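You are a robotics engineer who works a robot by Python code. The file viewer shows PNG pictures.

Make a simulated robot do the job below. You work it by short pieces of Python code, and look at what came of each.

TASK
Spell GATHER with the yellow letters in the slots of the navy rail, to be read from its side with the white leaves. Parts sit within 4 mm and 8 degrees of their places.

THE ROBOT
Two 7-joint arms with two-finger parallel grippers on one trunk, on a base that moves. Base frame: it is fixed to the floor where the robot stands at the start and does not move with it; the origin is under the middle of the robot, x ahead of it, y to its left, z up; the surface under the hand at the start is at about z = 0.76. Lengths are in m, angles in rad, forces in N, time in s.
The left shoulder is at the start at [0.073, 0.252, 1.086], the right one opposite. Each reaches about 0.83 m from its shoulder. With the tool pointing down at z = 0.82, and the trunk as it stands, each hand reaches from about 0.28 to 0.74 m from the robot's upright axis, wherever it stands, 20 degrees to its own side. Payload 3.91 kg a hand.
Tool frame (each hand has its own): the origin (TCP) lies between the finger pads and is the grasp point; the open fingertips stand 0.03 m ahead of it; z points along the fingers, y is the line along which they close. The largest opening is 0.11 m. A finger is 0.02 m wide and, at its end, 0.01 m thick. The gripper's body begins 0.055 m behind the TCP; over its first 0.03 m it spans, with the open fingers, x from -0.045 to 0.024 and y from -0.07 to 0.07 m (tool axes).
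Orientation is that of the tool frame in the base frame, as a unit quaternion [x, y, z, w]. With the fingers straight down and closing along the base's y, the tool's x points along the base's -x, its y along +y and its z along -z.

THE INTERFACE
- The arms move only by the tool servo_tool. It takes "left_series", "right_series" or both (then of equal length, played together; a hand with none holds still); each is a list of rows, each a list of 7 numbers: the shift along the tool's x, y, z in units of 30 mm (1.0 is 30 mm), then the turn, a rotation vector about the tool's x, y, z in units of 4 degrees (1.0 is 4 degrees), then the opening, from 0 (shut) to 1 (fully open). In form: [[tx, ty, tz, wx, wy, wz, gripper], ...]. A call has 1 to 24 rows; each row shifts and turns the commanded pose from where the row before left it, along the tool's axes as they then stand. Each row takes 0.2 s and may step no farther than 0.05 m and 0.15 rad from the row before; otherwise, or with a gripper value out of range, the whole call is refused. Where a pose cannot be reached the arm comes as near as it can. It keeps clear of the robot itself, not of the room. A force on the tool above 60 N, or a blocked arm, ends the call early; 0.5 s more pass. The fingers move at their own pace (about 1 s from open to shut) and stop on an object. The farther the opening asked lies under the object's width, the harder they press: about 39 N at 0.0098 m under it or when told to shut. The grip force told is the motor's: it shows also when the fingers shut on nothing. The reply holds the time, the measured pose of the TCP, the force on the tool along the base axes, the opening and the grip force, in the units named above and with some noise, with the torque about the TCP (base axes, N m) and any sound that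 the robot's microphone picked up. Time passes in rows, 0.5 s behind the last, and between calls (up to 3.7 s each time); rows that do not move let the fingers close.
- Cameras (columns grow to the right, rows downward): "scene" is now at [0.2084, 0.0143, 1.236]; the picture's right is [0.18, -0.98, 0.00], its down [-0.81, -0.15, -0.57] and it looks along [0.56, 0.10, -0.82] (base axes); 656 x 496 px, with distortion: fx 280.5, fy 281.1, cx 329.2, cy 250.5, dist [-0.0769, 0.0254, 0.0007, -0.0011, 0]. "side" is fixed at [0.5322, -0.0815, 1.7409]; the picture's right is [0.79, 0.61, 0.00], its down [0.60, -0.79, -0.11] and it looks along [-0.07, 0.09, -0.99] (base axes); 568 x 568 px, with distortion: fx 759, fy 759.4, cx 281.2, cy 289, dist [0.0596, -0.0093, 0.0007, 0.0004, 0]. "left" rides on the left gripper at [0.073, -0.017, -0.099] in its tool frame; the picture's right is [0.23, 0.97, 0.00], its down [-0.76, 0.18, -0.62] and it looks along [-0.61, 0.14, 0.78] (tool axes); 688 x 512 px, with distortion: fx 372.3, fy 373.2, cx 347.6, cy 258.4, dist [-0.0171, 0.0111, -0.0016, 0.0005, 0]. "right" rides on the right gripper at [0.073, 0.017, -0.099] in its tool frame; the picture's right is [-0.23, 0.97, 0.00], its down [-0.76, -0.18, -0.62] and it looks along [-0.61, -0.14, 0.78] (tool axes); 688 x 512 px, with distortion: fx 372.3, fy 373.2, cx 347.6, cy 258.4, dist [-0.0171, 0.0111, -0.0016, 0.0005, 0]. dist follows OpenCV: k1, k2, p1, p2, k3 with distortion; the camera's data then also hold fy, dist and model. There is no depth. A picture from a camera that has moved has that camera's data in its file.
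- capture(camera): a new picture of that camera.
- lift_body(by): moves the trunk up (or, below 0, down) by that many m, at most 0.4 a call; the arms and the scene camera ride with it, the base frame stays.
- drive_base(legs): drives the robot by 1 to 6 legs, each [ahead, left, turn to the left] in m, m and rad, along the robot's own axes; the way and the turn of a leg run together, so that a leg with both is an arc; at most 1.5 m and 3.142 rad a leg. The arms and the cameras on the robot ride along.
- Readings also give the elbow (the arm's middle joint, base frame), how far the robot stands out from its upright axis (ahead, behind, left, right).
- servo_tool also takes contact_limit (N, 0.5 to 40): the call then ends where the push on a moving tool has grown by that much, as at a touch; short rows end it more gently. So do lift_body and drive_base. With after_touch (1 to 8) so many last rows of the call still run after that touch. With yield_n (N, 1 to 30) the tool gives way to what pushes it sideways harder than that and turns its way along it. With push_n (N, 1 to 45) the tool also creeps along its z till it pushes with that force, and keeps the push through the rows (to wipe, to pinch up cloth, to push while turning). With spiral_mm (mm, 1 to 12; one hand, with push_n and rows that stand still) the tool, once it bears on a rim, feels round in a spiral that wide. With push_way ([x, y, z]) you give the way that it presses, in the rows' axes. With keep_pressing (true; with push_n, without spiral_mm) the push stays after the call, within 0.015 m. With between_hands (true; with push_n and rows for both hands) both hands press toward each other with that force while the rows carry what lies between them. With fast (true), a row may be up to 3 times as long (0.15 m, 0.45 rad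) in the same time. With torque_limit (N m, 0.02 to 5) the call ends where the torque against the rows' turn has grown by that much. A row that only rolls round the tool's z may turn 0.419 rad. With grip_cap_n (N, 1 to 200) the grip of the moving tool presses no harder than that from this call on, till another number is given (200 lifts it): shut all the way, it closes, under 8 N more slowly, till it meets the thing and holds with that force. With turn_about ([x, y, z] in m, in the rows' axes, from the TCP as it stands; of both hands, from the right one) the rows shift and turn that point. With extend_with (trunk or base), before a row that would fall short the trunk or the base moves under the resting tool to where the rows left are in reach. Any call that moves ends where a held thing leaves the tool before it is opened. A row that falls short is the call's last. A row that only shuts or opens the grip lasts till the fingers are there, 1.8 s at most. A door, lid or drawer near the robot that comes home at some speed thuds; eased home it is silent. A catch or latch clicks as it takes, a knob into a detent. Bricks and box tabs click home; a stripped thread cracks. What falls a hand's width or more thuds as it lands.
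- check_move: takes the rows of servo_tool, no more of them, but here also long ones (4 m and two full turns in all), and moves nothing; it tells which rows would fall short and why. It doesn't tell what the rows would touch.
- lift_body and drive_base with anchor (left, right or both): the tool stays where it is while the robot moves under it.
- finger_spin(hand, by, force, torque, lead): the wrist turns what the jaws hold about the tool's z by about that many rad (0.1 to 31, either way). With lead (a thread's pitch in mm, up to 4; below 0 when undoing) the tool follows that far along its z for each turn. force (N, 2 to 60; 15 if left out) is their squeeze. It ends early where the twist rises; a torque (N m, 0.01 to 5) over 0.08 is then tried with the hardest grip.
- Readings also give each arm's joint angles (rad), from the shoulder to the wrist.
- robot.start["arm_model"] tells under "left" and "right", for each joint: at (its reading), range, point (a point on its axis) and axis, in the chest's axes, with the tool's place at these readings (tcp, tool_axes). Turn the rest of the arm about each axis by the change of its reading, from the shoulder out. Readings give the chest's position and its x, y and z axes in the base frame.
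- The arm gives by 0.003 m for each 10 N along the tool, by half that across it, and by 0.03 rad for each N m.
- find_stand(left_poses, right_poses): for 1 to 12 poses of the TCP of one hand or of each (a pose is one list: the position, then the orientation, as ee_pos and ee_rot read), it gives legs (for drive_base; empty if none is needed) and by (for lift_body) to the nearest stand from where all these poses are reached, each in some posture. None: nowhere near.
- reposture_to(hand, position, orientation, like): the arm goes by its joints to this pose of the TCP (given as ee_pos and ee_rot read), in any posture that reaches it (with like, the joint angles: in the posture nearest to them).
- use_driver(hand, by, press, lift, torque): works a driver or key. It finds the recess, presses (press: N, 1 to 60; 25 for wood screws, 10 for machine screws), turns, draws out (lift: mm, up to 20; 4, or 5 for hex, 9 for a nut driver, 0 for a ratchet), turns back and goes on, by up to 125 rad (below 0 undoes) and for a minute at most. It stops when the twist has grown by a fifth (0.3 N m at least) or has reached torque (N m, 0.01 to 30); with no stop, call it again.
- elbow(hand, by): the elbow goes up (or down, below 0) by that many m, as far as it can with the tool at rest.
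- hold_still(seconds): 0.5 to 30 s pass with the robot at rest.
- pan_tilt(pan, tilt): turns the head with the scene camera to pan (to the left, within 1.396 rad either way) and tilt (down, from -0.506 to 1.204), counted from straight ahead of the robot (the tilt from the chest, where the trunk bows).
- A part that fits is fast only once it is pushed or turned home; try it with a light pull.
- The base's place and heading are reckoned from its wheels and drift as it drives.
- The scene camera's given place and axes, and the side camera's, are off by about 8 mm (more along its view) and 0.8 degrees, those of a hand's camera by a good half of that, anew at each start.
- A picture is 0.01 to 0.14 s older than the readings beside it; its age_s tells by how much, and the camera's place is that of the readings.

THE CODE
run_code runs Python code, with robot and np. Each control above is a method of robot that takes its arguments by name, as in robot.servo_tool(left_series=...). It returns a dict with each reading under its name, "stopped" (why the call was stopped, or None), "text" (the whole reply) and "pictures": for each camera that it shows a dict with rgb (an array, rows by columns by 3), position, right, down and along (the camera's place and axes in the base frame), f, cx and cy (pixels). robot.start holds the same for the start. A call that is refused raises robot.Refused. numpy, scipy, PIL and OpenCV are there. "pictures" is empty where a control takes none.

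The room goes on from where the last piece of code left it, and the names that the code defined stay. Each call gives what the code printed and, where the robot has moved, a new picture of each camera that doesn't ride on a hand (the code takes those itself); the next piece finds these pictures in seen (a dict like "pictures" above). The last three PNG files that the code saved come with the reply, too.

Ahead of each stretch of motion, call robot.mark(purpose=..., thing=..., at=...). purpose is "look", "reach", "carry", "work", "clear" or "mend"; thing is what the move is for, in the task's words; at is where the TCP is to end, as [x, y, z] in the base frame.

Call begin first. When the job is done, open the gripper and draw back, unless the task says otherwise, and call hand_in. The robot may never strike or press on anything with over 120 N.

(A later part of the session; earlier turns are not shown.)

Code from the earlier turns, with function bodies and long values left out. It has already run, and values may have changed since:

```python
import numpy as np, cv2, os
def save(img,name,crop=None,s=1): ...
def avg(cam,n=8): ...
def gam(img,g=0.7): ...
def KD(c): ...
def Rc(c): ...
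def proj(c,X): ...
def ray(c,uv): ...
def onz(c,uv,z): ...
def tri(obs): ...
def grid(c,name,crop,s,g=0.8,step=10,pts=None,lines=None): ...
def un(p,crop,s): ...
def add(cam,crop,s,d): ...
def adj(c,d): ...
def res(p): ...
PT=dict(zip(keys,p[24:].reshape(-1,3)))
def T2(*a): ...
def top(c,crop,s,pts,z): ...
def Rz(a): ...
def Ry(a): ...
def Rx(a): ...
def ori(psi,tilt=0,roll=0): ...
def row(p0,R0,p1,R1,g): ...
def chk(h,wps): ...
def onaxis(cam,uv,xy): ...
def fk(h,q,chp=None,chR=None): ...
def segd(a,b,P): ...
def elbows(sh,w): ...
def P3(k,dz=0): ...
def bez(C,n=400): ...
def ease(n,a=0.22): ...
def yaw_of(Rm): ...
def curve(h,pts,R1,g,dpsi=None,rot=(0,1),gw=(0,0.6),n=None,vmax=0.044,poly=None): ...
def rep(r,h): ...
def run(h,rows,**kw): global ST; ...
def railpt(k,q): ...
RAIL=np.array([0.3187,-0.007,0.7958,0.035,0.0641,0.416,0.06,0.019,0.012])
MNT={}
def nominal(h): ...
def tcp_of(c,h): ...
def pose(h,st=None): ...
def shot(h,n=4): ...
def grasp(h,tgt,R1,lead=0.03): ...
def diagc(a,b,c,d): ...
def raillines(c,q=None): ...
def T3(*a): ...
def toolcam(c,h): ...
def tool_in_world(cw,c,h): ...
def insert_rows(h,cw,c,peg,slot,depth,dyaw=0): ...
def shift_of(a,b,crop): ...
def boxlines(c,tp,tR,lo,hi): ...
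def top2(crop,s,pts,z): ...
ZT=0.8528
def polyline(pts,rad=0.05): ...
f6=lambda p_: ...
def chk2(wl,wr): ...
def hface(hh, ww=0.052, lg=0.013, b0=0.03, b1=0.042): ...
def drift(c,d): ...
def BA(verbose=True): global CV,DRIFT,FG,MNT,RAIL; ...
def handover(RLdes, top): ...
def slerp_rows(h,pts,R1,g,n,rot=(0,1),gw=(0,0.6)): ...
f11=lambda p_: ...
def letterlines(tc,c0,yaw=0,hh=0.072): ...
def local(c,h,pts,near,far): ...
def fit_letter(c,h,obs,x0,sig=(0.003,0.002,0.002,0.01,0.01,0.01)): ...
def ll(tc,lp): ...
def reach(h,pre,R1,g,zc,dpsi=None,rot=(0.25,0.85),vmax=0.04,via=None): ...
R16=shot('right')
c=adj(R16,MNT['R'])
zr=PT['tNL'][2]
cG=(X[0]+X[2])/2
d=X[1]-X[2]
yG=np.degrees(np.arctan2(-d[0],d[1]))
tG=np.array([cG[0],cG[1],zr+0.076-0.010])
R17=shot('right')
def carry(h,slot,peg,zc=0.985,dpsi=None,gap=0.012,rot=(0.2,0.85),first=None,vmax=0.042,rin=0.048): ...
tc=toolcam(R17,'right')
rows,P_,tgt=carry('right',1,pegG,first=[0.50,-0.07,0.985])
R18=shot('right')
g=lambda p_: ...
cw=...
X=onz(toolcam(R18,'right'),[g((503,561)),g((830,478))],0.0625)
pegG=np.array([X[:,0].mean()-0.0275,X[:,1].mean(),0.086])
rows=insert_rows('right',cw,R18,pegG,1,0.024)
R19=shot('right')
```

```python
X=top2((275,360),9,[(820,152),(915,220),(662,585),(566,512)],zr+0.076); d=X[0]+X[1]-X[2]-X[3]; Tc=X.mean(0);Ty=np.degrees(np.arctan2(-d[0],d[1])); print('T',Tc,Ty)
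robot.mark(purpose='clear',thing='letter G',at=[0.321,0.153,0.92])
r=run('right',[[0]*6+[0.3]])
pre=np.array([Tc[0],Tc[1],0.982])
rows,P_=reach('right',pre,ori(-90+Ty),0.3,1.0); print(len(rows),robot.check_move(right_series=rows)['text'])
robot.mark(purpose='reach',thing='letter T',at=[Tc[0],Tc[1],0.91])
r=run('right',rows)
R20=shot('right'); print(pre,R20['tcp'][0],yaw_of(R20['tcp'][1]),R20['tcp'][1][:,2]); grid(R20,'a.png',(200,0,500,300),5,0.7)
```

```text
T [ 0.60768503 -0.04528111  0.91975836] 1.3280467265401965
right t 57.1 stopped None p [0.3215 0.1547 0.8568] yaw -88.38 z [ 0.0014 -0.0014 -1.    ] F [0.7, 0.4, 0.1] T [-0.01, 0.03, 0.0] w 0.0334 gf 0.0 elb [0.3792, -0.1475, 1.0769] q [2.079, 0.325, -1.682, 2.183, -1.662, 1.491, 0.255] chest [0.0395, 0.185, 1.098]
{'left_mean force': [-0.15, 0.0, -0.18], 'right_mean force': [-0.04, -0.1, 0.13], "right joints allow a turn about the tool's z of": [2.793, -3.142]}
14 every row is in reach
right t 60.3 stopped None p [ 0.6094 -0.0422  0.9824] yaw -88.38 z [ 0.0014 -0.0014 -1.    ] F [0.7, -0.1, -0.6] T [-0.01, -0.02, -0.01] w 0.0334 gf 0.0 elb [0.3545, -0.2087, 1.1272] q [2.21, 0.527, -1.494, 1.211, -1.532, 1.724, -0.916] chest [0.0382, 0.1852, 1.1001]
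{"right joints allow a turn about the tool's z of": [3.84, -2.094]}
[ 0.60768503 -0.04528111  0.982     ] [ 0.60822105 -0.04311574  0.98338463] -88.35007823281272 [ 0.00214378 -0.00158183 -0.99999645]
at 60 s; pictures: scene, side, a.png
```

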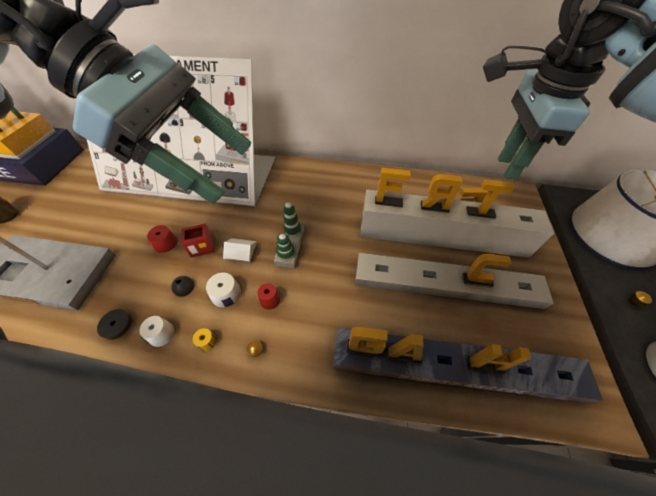

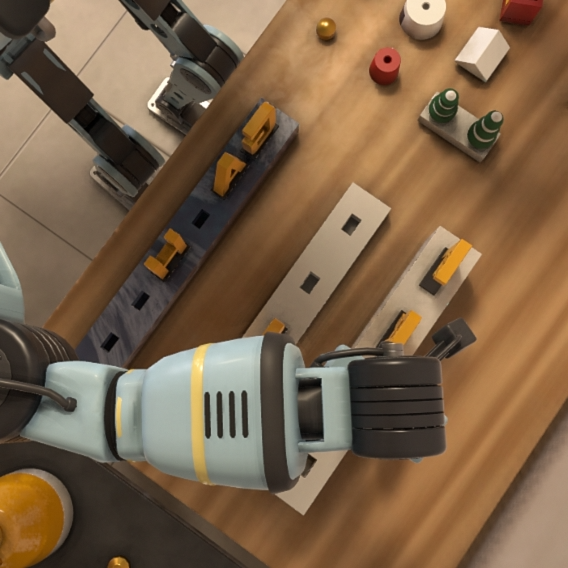

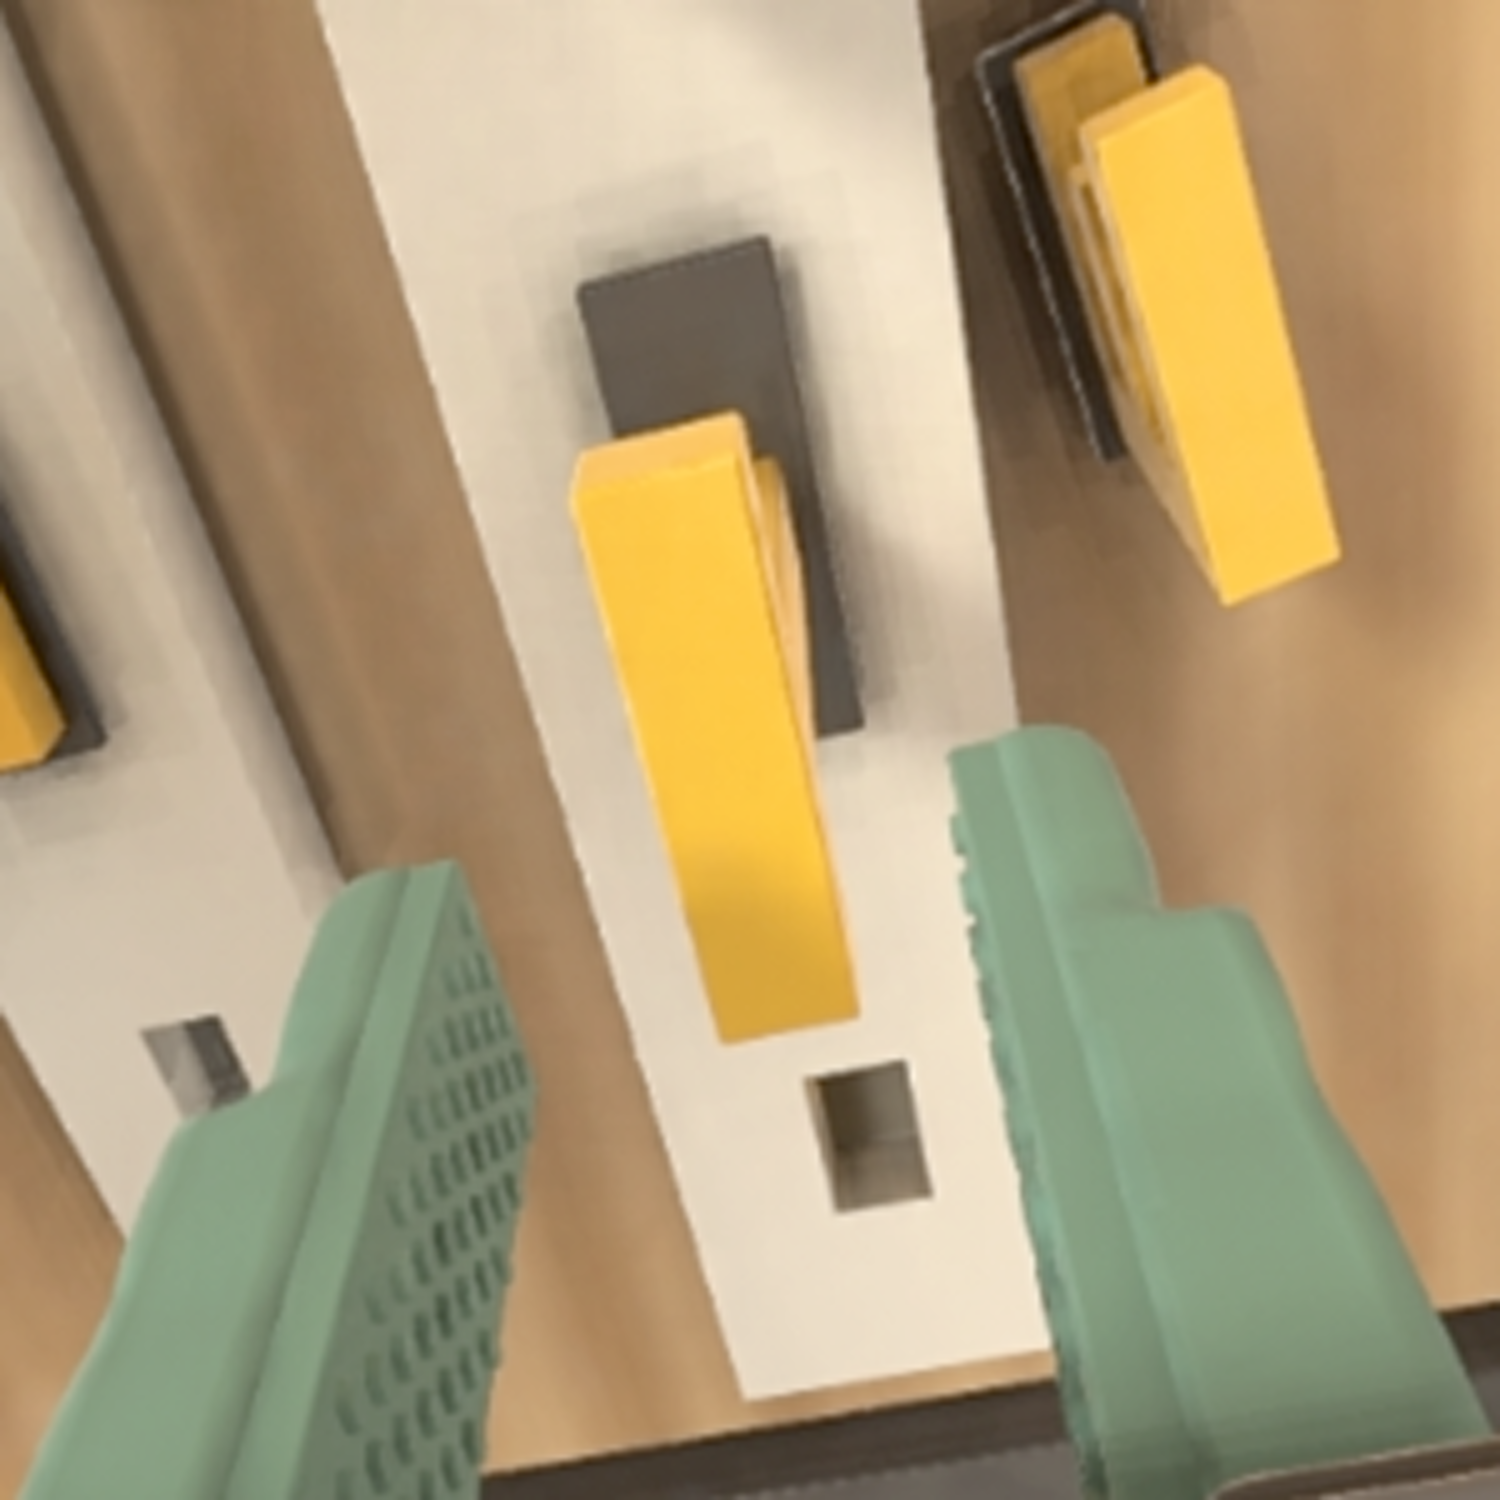

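```python
g=lambda p_:un(p_,(200,0),5); c=adj(R20,MNT['R'])
X=onz(c,[g((576,295)),g((770,243)),g((865,726))],zr+0.0042); cT=(X[0]+X[2])/2; d=X[1]-X[2]; yT=np.degrees(np.arctan2(-d[0],d[1])); print(X.round(4),cT,yT)
X=onz(c,[g((571,500)),g((742,457)),g((722,1046)),g((860,1016))],zr+0.076); print(X.round(4),X.mean(0))
tT=(cT+X.mean(0))/2; tT[2]=zr+0.066
X=onz(c,[g((1098,136)),g((1226,80)),g((1226,606)),g((1341,555))],ZT); d=X[0]+X[1]-X[2]-X[3]; print('E',X.round(4),X.mean(0),np.degrees(np.arctan2(-d[0],d[1]))); Ec2=X.mean(0)
rows=grasp('right',tT,ori(-90+yT))+[[0]*6+[0.3],[0]*6+[0.16],[0]*6+[0.0]]
r=run('right',rows)
R21=shot('right'); print(tT,R21['tcp'][0]); grid(R21,'a.png',(250,40,470,330),5,0.7)
```

```text
[[ 0.5956 -0.019   0.848 ]
 [ 0.6174 -0.0182  0.848 ]
 [ 0.6192 -0.0733  0.848 ]] [ 0.60741646 -0.04614485  0.84795836] 1.8317270479521166
[[ 0.5997 -0.0209  0.9198]
 [ 0.6137 -0.0205  0.9198]
 [ 0.6013 -0.0727  0.9198]
 [ 0.615  -0.0721  0.9198]] [ 0.60742297 -0.04655422  0.91975836]
E [[ 0.6523 -0.0145  0.8528]
 [ 0.6653 -0.0121  0.8528]
 [ 0.6634 -0.0653  0.8528]
 [ 0.6768 -0.0619  0.8528]] [ 0.6644502  -0.03844473  0.8528    ] 12.695483676968102
right t 62.5 stopped None p [ 0.6085 -0.0466  0.9104] yaw -88.38 z [-1.0e-04  5.7e-03 -1.0e+00] F [-0.2, 0.2, -0.2] T [-0.02, -0.01, 0.01] w 0.0137 gf 38.6 elb [0.3506, -0.2175, 1.0853] q [2.093, 0.555, -1.522, 1.251, -1.588, 1.607, -0.911] chest [0.0382, 0.1853, 1.1001]
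{'left_mean force': [0.08, -0.04, -0.12], 'right_mean force': [0.22, 0.15, -0.2], "right joints allow a turn about the tool's z of": [3.84, -2.094]}
[ 0.60741971 -0.04634954  0.90975836] [ 0.6079423  -0.04685322  0.90953655]
at 63 s; pictures: scene, side, a.png
```

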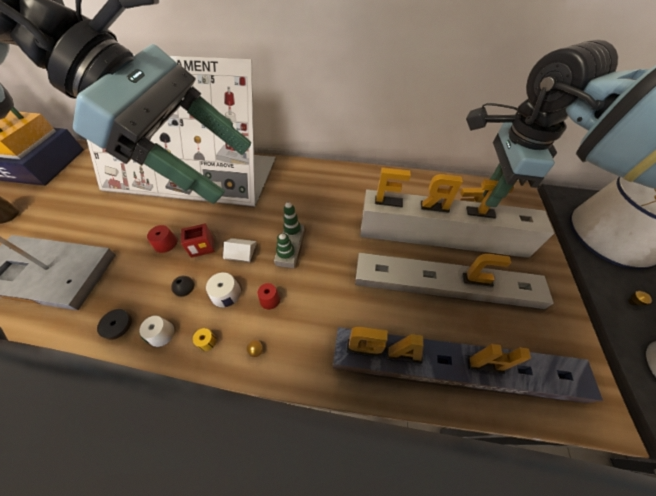

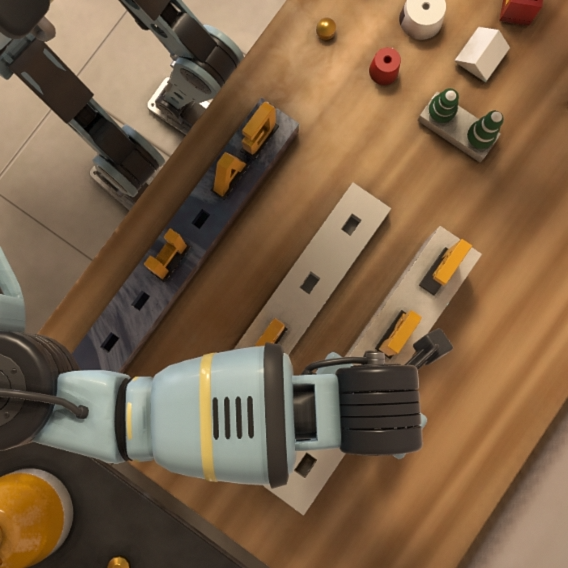

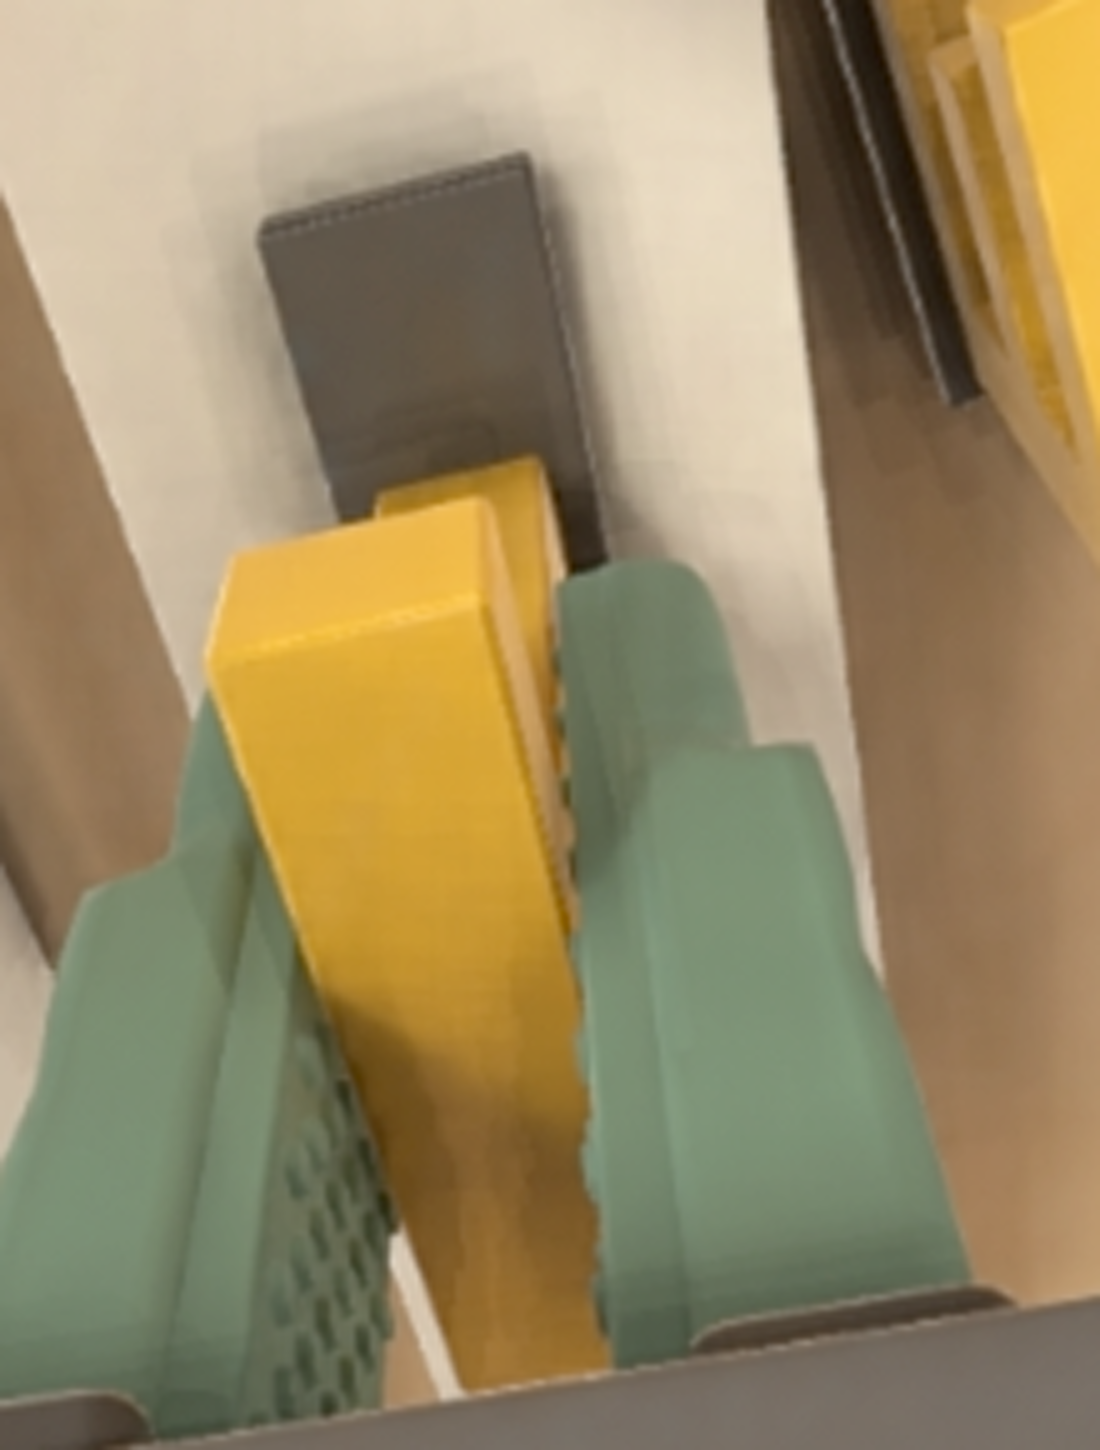

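```python
tc=toolcam(R21,'right'); g=lambda p_:un(p_,(250,40),5)
zpT=R21['tcp'][0][2]-(zr+0.0042)
X=onz(tc,[g((258,237)),g((531,166))],zpT); print(zpT,X.round(4))
pegT=np.array([X[:,0].mean()-0.0275,X[:,1].mean(),zpT+0.0235]); print(pegT)
rows,P_,tgt=carry('right',3,pegT); print(len(rows),P_.round(3)[-5:],robot.check_move(right_series=rows)['text'])
robot.mark(purpose='carry',thing='letter T to slot 3 of the navy rail',at=(tgt-[0,0,0.031]).tolist())
r=run('right',rows)
R22=shot('right'); print(tgt,R22['tcp'][0],yaw_of(R22['tcp'][1]),R22['tcp'][1][:,2])
grid(R22,'a.png',(0,0,688,400),2.2,lines=raillines(adj(R22,MNT['R'])))
grid(R22,'b.png',(220,0,440,240),6,0.6)
```

```text
0.06157819924514929 [[ 0.0286 -0.0112  0.0616]
 [ 0.0288  0.0104  0.0616]]
[ 0.00118924 -0.00037438  0.0850782 ]
13 [[0.36  0.014 0.984]
 [0.33  0.022 0.962]
 [0.325 0.023 0.925]
 [0.325 0.023 0.899]
 [0.325 0.023 0.887]] every row is in reach
right t 65.6 stopped None p [0.3244 0.0211 0.8862] yaw -88.38 z [-0.0014  0.0014 -1.    ] F [-0.4, 0.3, -1.1] T [-0.02, -0.03, 0.01] w 0.0137 gf 39.0 elb [0.3052, -0.2865, 1.0814] q [2.093, 0.798, -1.599, 2.417, -1.606, 1.552, 0.012] chest [0.0403, 0.185, 1.0966]
{"right joints allow a turn about the tool's z of": [2.967, -2.967]}
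[0.32524932 0.02294003 0.88726915] [0.3227343  0.02215679 0.88569267] -88.37022647451957 [-0.00150123  0.00313565 -0.99999396]
at 66 s; pictures: scene, side, a.png, b.png
```

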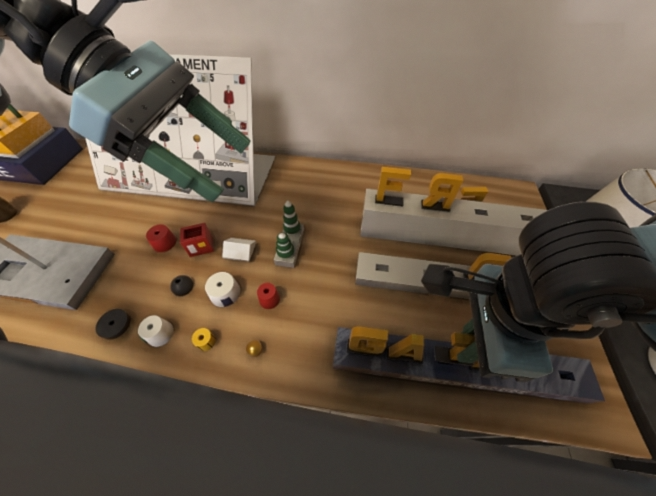

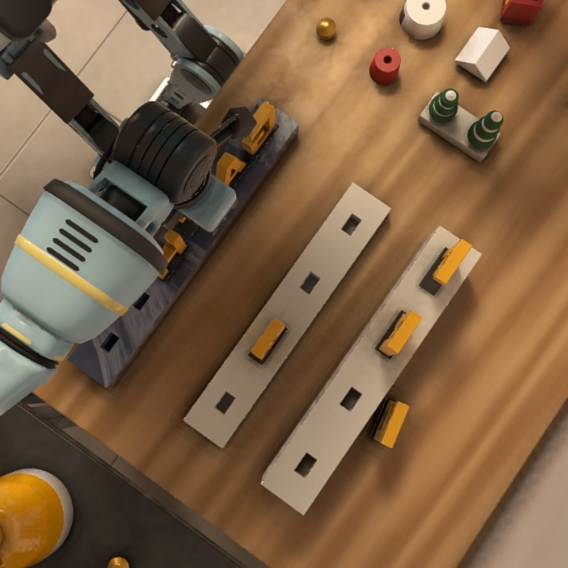

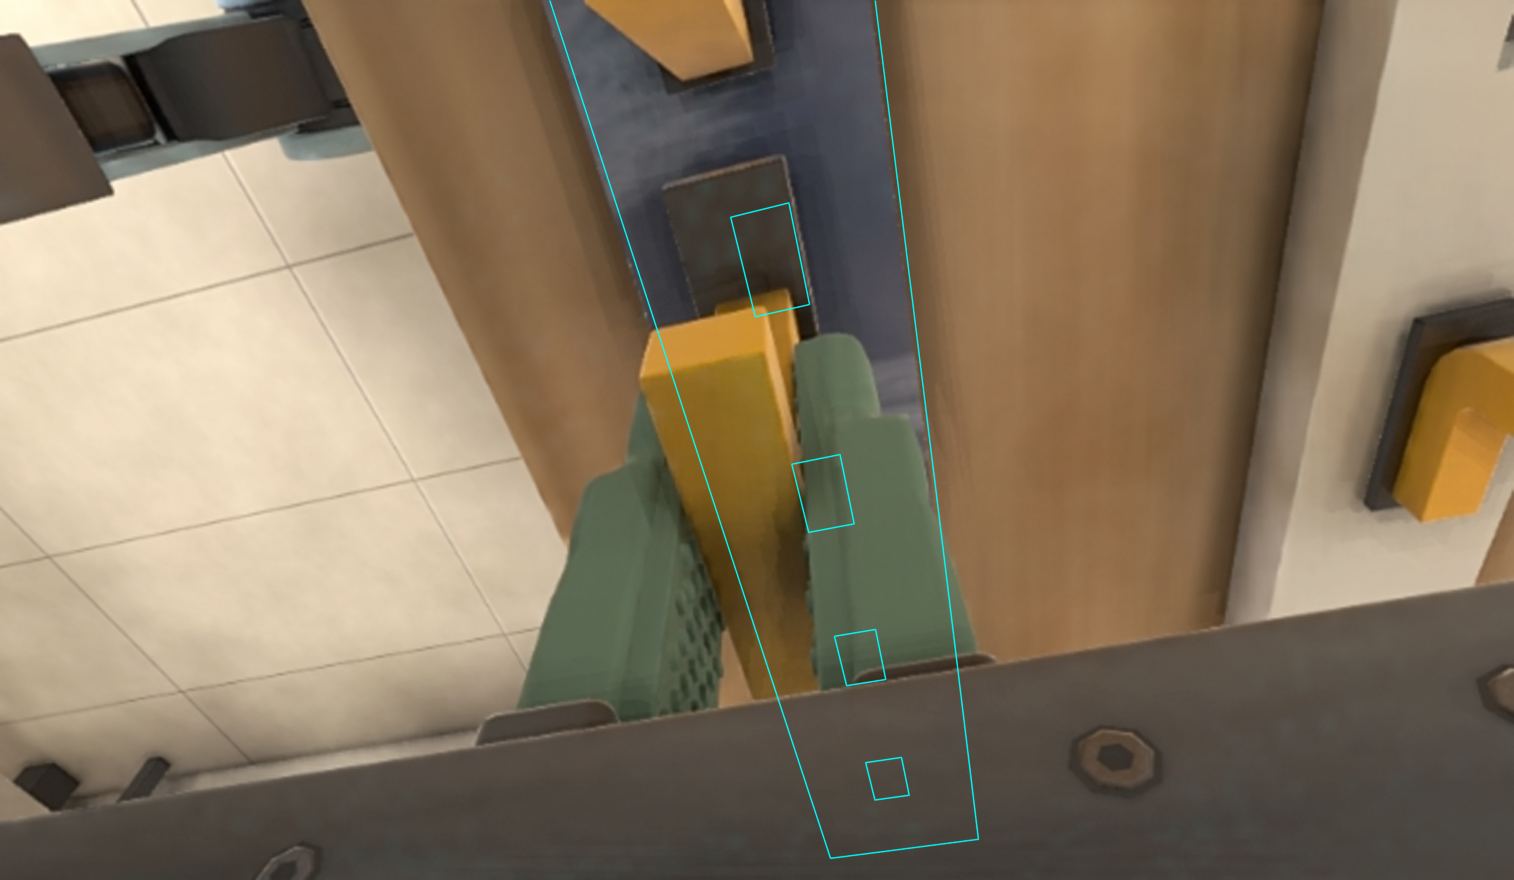

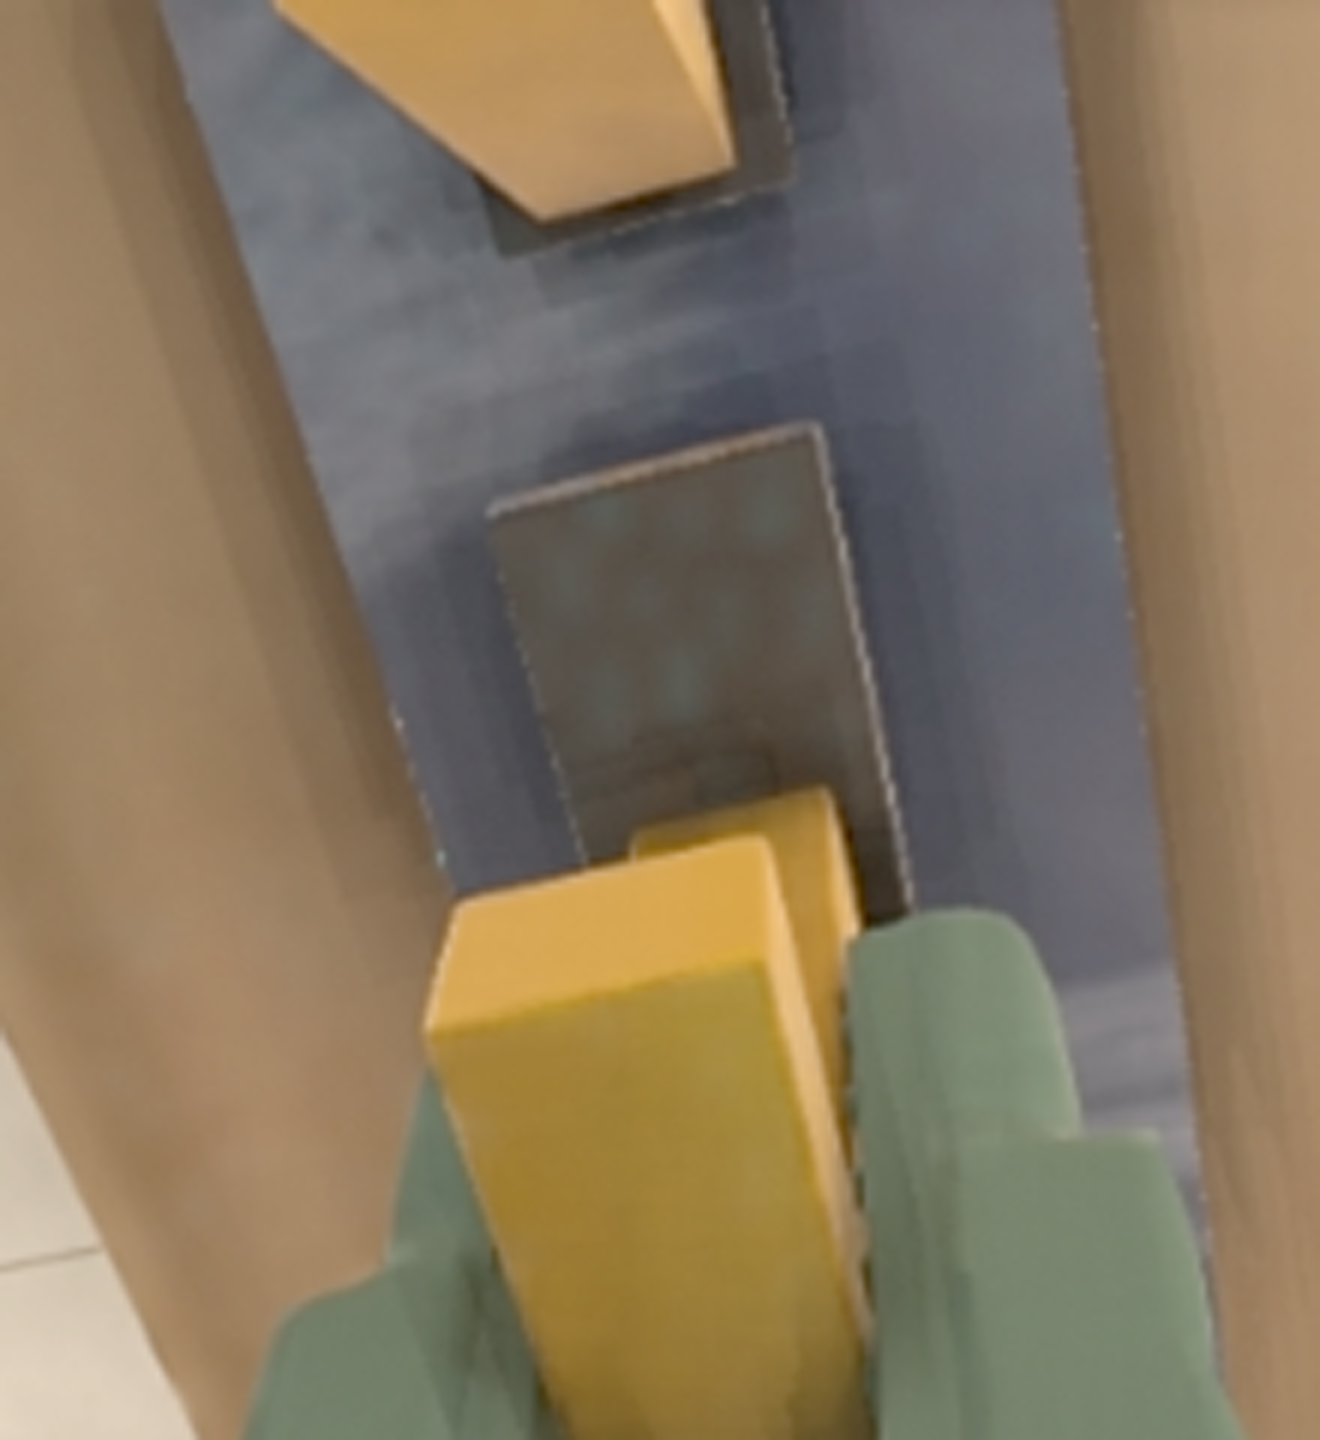

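```python
def railuv(u,v,dz=0): a=RAIL[3]; return np.array([RAIL[0]+v*np.cos(a)-u*np.sin(a),RAIL[1]+v*np.sin(a)+u*np.cos(a),RAIL[2]+dz])
g=lambda p_:un(p_,(220,0),6)
uA=1.5*RAIL[4]; PT['pN']=railuv(uA-0.0275,-0.0108,0.0042); PT['pF']=railuv(uA-0.0275,0.0108,0.0042); PT['fN']=railuv(uA-0.026,-0.007,0.0042); PT['fF']=railuv(uA-0.026,0.007,0.0042)
cw=local(R22,'right',dict(pN=g((503,258)),pF=g((795,182)),fN=g((541,224)),fF=g((738,166))),[g(p_) for p_ in [(158,0),(190,95),(396,717),(440,857)]],[g(p_) for p_ in [(1058,0),(1095,325),(1130,612),(1220,1360)]])
X=onz(toolcam(R22,'right'),[g((487,521)),g((822,436))],zpT); print(X.round(4))
pegT=np.array([X[:,0].mean()-0.0275,X[:,1].mean(),zpT+0.0235])
rows=insert_rows('right',cw,R22,pegT,3,0.024,dyaw=0.15)
```

```text
view [ 0.0013 -0.0005  0.0013 -0.0013  0.0014 -0.0013] res [-0.1  0.3  1.2 -1.3  2.8 -1.2  0.9  1.2  0.3  0.6  1.   0.1  2.4  1.2
  0.8 -0.9]
[[ 0.0288 -0.0113  0.0616]
 [ 0.0289  0.0108  0.0616]]
peg [0.3236 0.0229 0.7993] slot [0.3248 0.0241 0.7902] err [ 0.0013  0.0013 -0.0091] yaw -88.26 z [-0.0015  0.0018 -1.    ]
at 66 s; pictures: none, as the robot has not moved
```

```python
r=run('right',rows,contact_limit=8)
R23=shot('right'); print(R23['tcp'][0],'peg depth',RAIL[2]-(R23['tcp'][0][2]-pegT[2])); grid(R23,'a.png',(220,0,440,240),5,0.6,lines=raillines(adj(R23,MNT['R'])))
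X=top2((365,230),9,[(330,720),(225,1165),(92,1065)],zr+0.0042); Rcn=(X[0]+X[1])/2; d=X[0]-X[2]; Ryw=np.degrees(np.arctan2(-d[0],d[1])); print('R',Rcn,Ryw)
```

```text
right t 68.3 stopped stopped in row 10 (right hand): the force on the tool changed by as much as was asked; the commanded pose now lies on the row's line, as far along as the tool got p [0.326  0.0238 0.8576] yaw -87.89 z [ 0.0014  0.0014 -1.    ] F [-0.7, -0.9, 0.1] T [-0.02, 0.0, 0.0] w 0.0137 gf 38.8 elb [0.308, -0.285, 1.0658] q [2.028, 0.787, -1.642, 2.4, -1.702, 1.527, 0.002] chest [0.0402, 0.1849, 1.0967]
{"right joints allow a turn about the tool's z of": [2.967, -2.967], 'stopped in row 10 (right hand)': "the force on the tool changed by as much as was asked; the commanded pose now lies on the row's line, as far along as the tool got"}
[0.32561767 0.02453076 0.85659603] peg depth 0.018673114676689972
R [0.60488644 0.0467243  0.84795836] 1.916324243371095
at 68 s; pictures: scene, side, a.png
```

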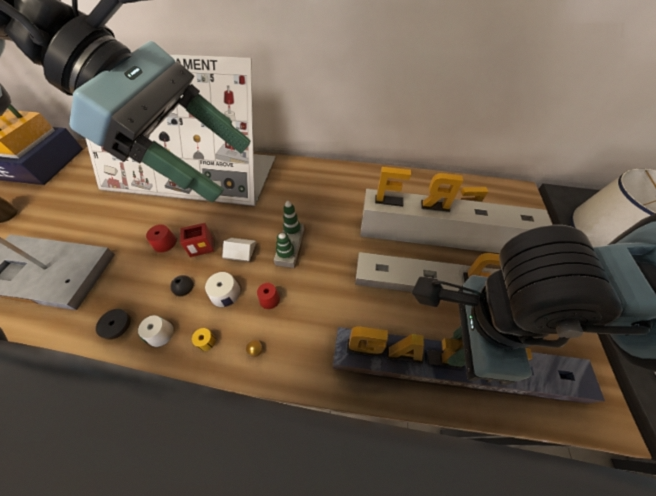

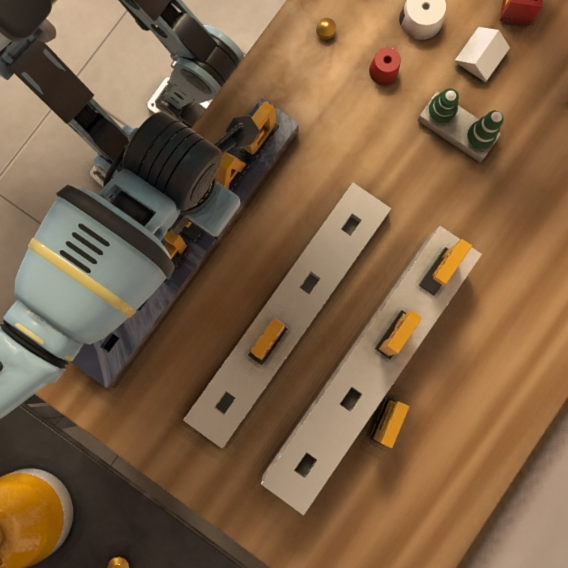

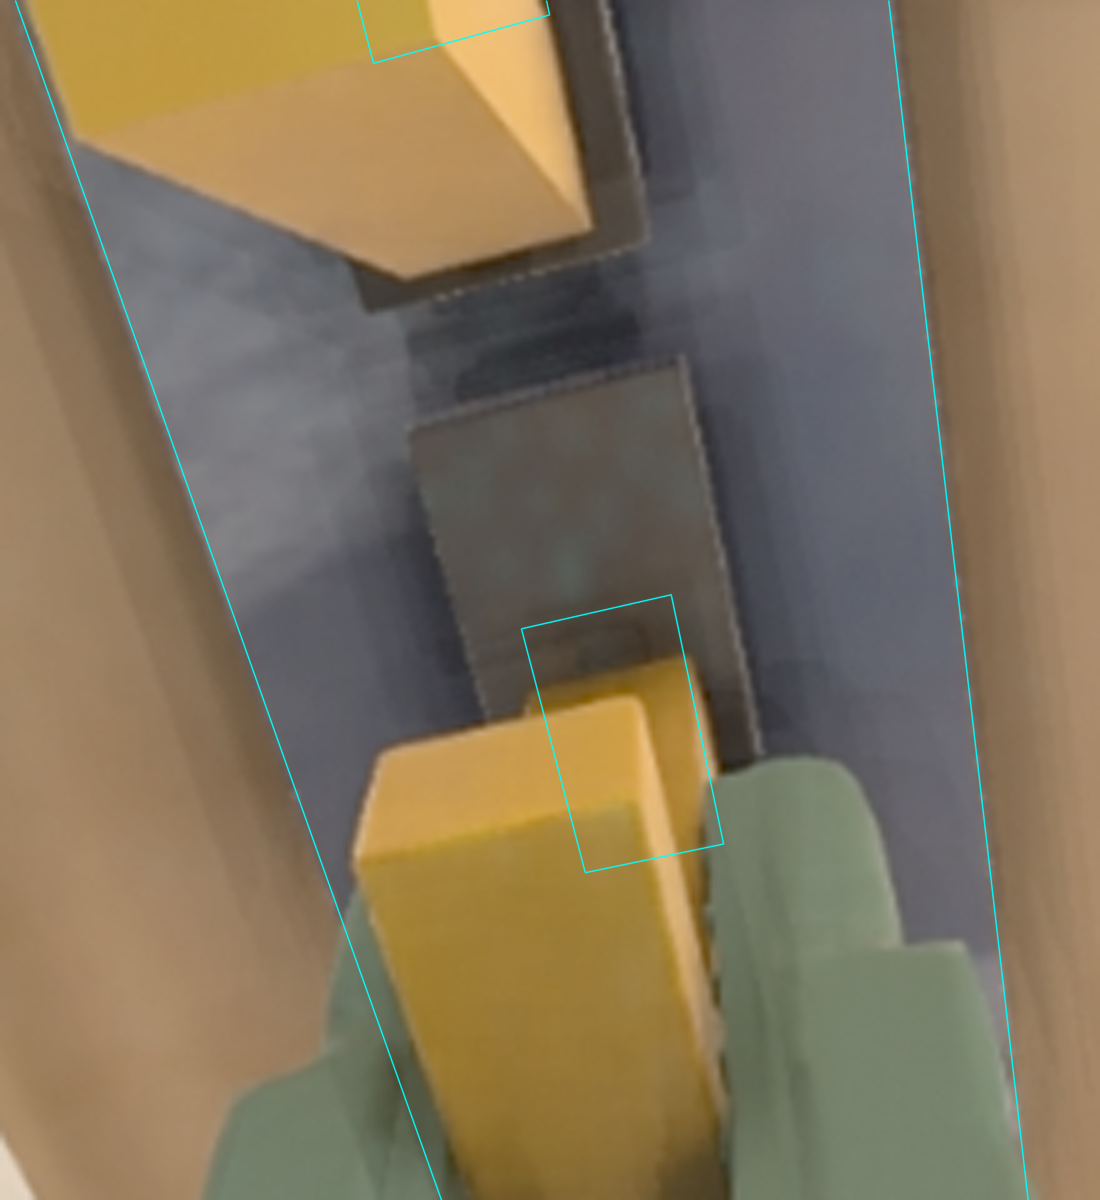

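```python
robot.mark(purpose='clear',thing='letter T',at=[0.326,0.024,0.92])
r=run('right',[[0]*6+[0.3]])
pre=np.array([Rcn[0],Rcn[1]-0.0007,0.982])
rows,P_=reach('right',pre,ori(-90+1.9),0.3,1.0); print(len(rows),robot.check_move(right_series=rows)['text'])
robot.mark(purpose='reach',thing='letter R',at=[Rcn[0],Rcn[1],0.91])
r=run('right',rows)
R24=shot('right'); print(pre,R24['tcp'][0],yaw_of(R24['tcp'][1]),R24['tcp'][1][:,2]); grid(R24,'a.png',(200,0,500,300),5,0.7)
```

```text
right t 68.8 stopped None p [0.326  0.0234 0.8567] yaw -87.89 z [ 0.0014  0.0014 -1.    ] F [0.3, -0.3, 0.3] T [0.0, -0.02, -0.01] w 0.0327 gf 0.1 elb [0.3078, -0.2847, 1.064] q [2.028, 0.784, -1.642, 2.4, -1.702, 1.527, 0.005] chest [0.0403, 0.185, 1.0967]
{'left_mean force': [-0.27, 0.32, 0.09], 'right_mean force': [0.13, -0.41, -0.33], "right joints allow a turn about the tool's z of": [2.967, -2.967]}
12 every row is in reach
right t 71.6 stopped None p [0.6072 0.0443 0.9818] yaw -88.22 z [-0.0028 -0.     -1.    ] F [0.9, 0.3, 0.2] T [0.02, 0.04, -0.03] w 0.0327 gf 0.1 elb [0.3777, -0.1546, 1.1268] q [2.21, 0.347, -1.492, 1.154, -1.522, 1.717, -0.794] chest [0.0401, 0.1846, 1.0992]
{"right joints allow a turn about the tool's z of": [3.84, -2.094]}
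[0.60488644 0.0460243  0.982     ] [0.60527746 0.04378108 0.98256822] -88.3763707478506 [-9.86056313e-04  3.36418534e-03 -9.99993855e-01]
at 72 s; pictures: scene, side, a.png
```

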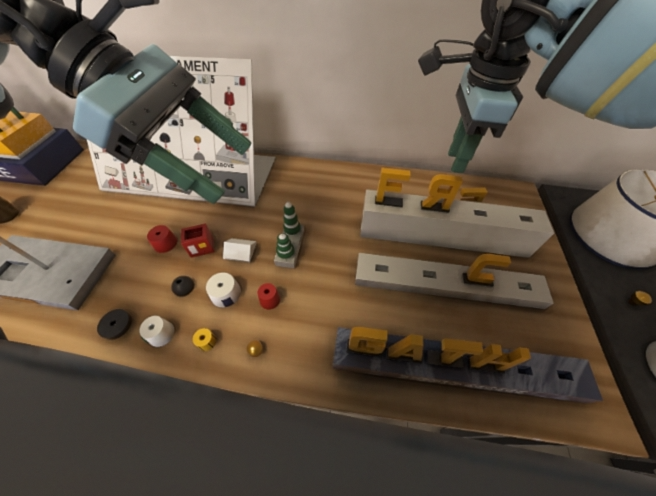

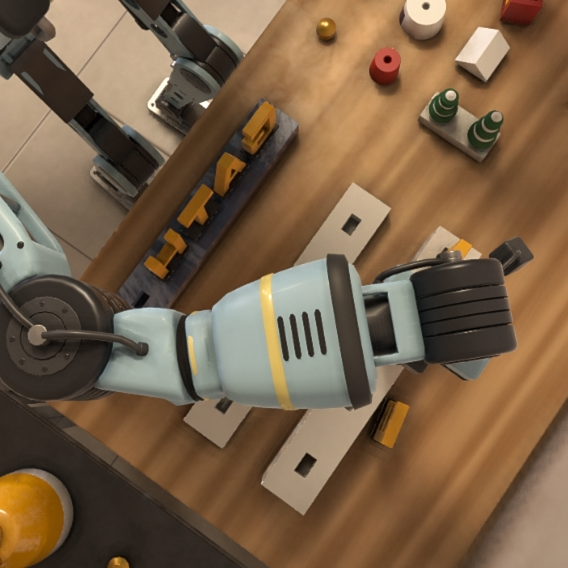

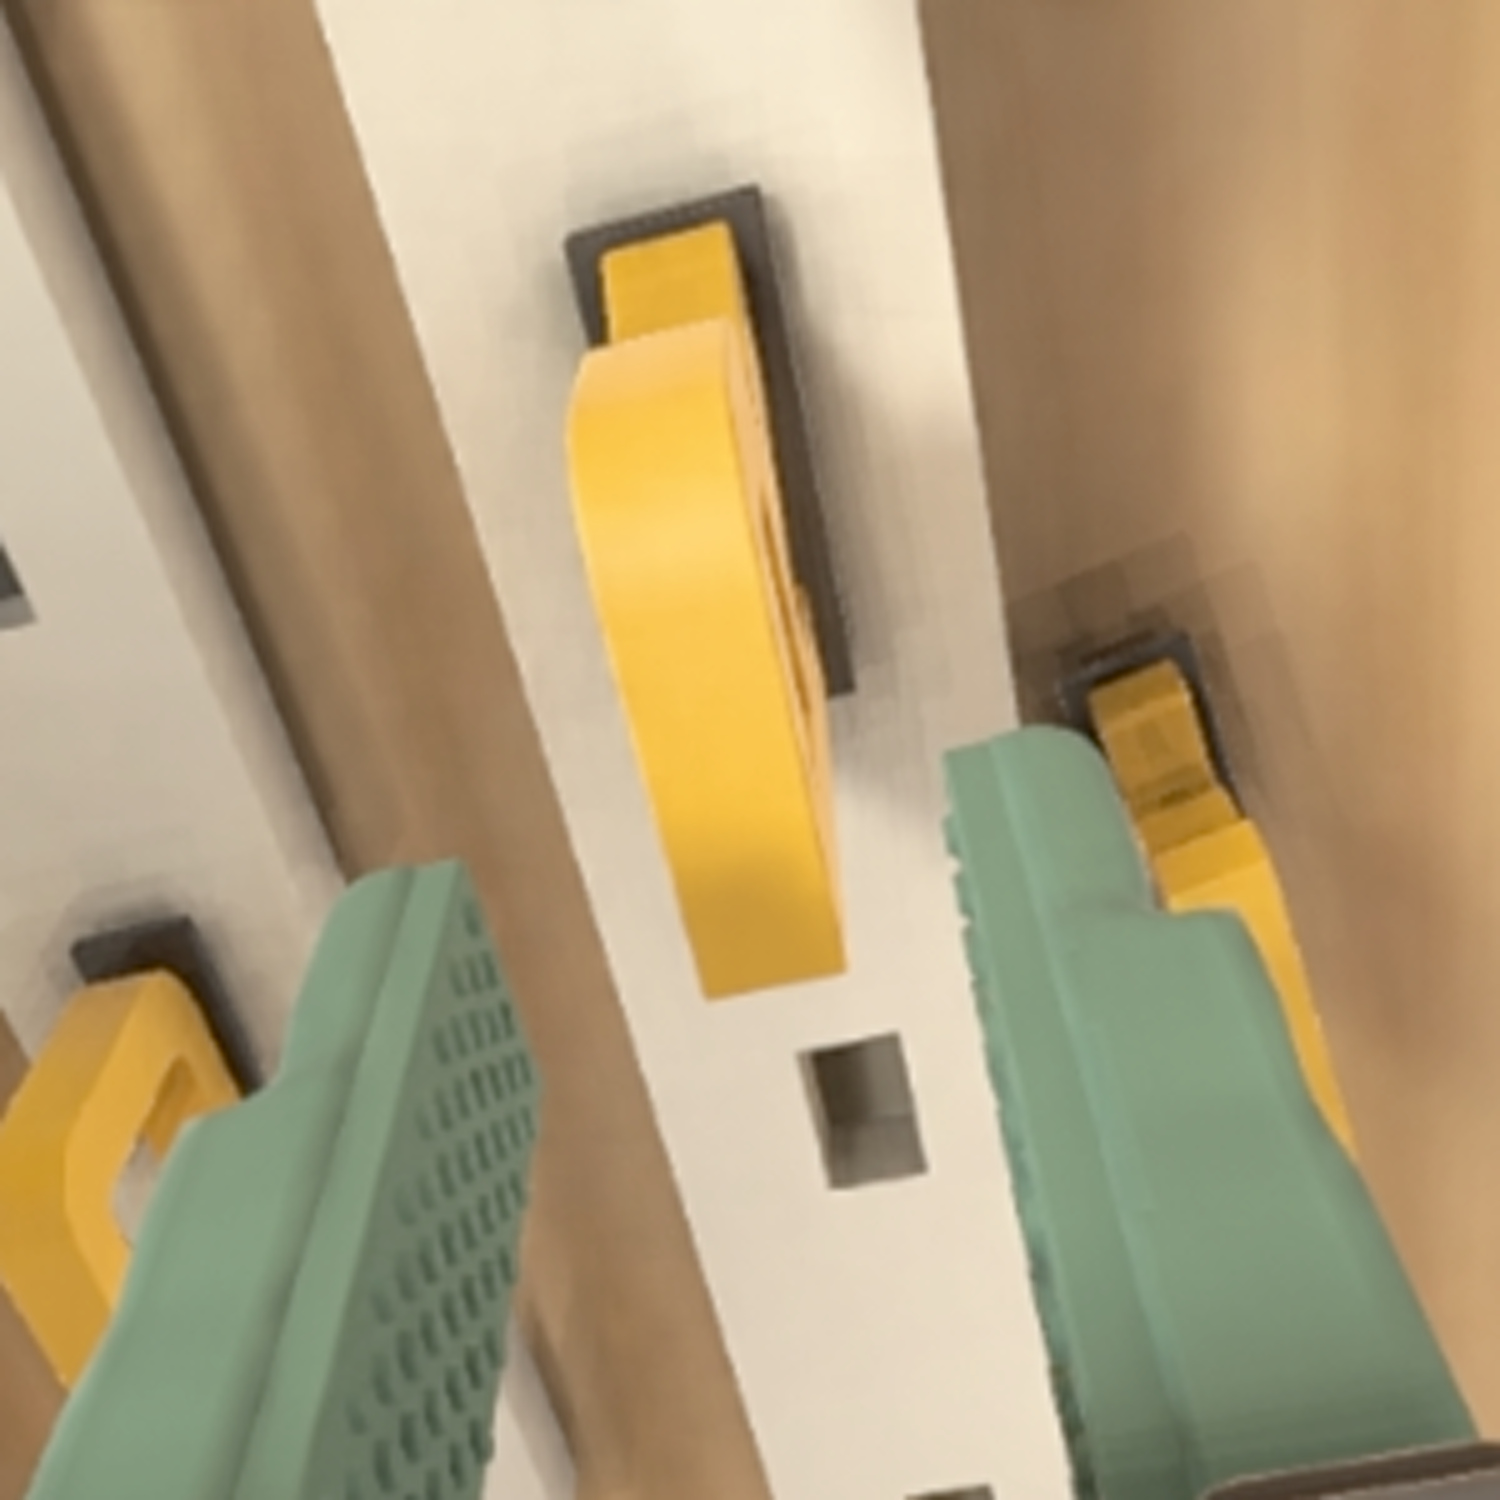

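```python
g=lambda p_:un(p_,(200,0),5); c=adj(R24,MNT['R'])
X=onz(c,[g((563,243)),g((761,191)),g((855,691))],zr+0.0042); cR=(X[0]+X[2])/2; d=X[1]-X[2]; yR=np.degrees(np.arctan2(-d[0],d[1])); print(X.round(4),cR,yR)
print(onz(c,[g((706,1001)),g((848,971))],zr+0.076).round(4))
tR_=cR.copy(); tR_[2]=zr+0.066
rows=grasp('right',tR_,ori(-90+yR))+[[0]*6+[0.3],[0]*6+[0.16],[0]*6+[0.0]]
r=run('right',rows)
R25=shot('right'); print(tR_,R25['tcp'][0]); grid(R25,'a.png',(250,40,470,330),5,0.7)
```

```text
[[0.5922 0.0739 0.848 ]
 [0.6141 0.0744 0.848 ]
 [0.6153 0.0193 0.848 ]] [0.60376828 0.04657311 0.84795836] 1.2914213548090616
[[0.5978 0.0201 0.9198]
 [0.6115 0.0207 0.9198]]
right t 73.8 stopped None p [0.6047 0.0473 0.9086] yaw -88.54 z [ 1.0e-04 -5.7e-03 -1.0e+00] F [-0.1, 0.5, -0.1] T [0.01, 0.01, 0.0] w 0.0133 gf 39.0 elb [0.378, -0.1588, 1.0896] q [2.1, 0.361, -1.534, 1.204, -1.592, 1.607, -0.759] chest [0.04, 0.1848, 1.0992]
{'left_mean force': [-0.15, -0.07, 0.07], 'right_mean force': [0.13, 0.56, -0.17], "right joints allow a turn about the tool's z of": [3.665, -2.094]}
[0.60376828 0.04657311 0.90975836] [0.60386738 0.04609186 0.9096966 ]
at 74 s; pictures: scene, side, a.png
```

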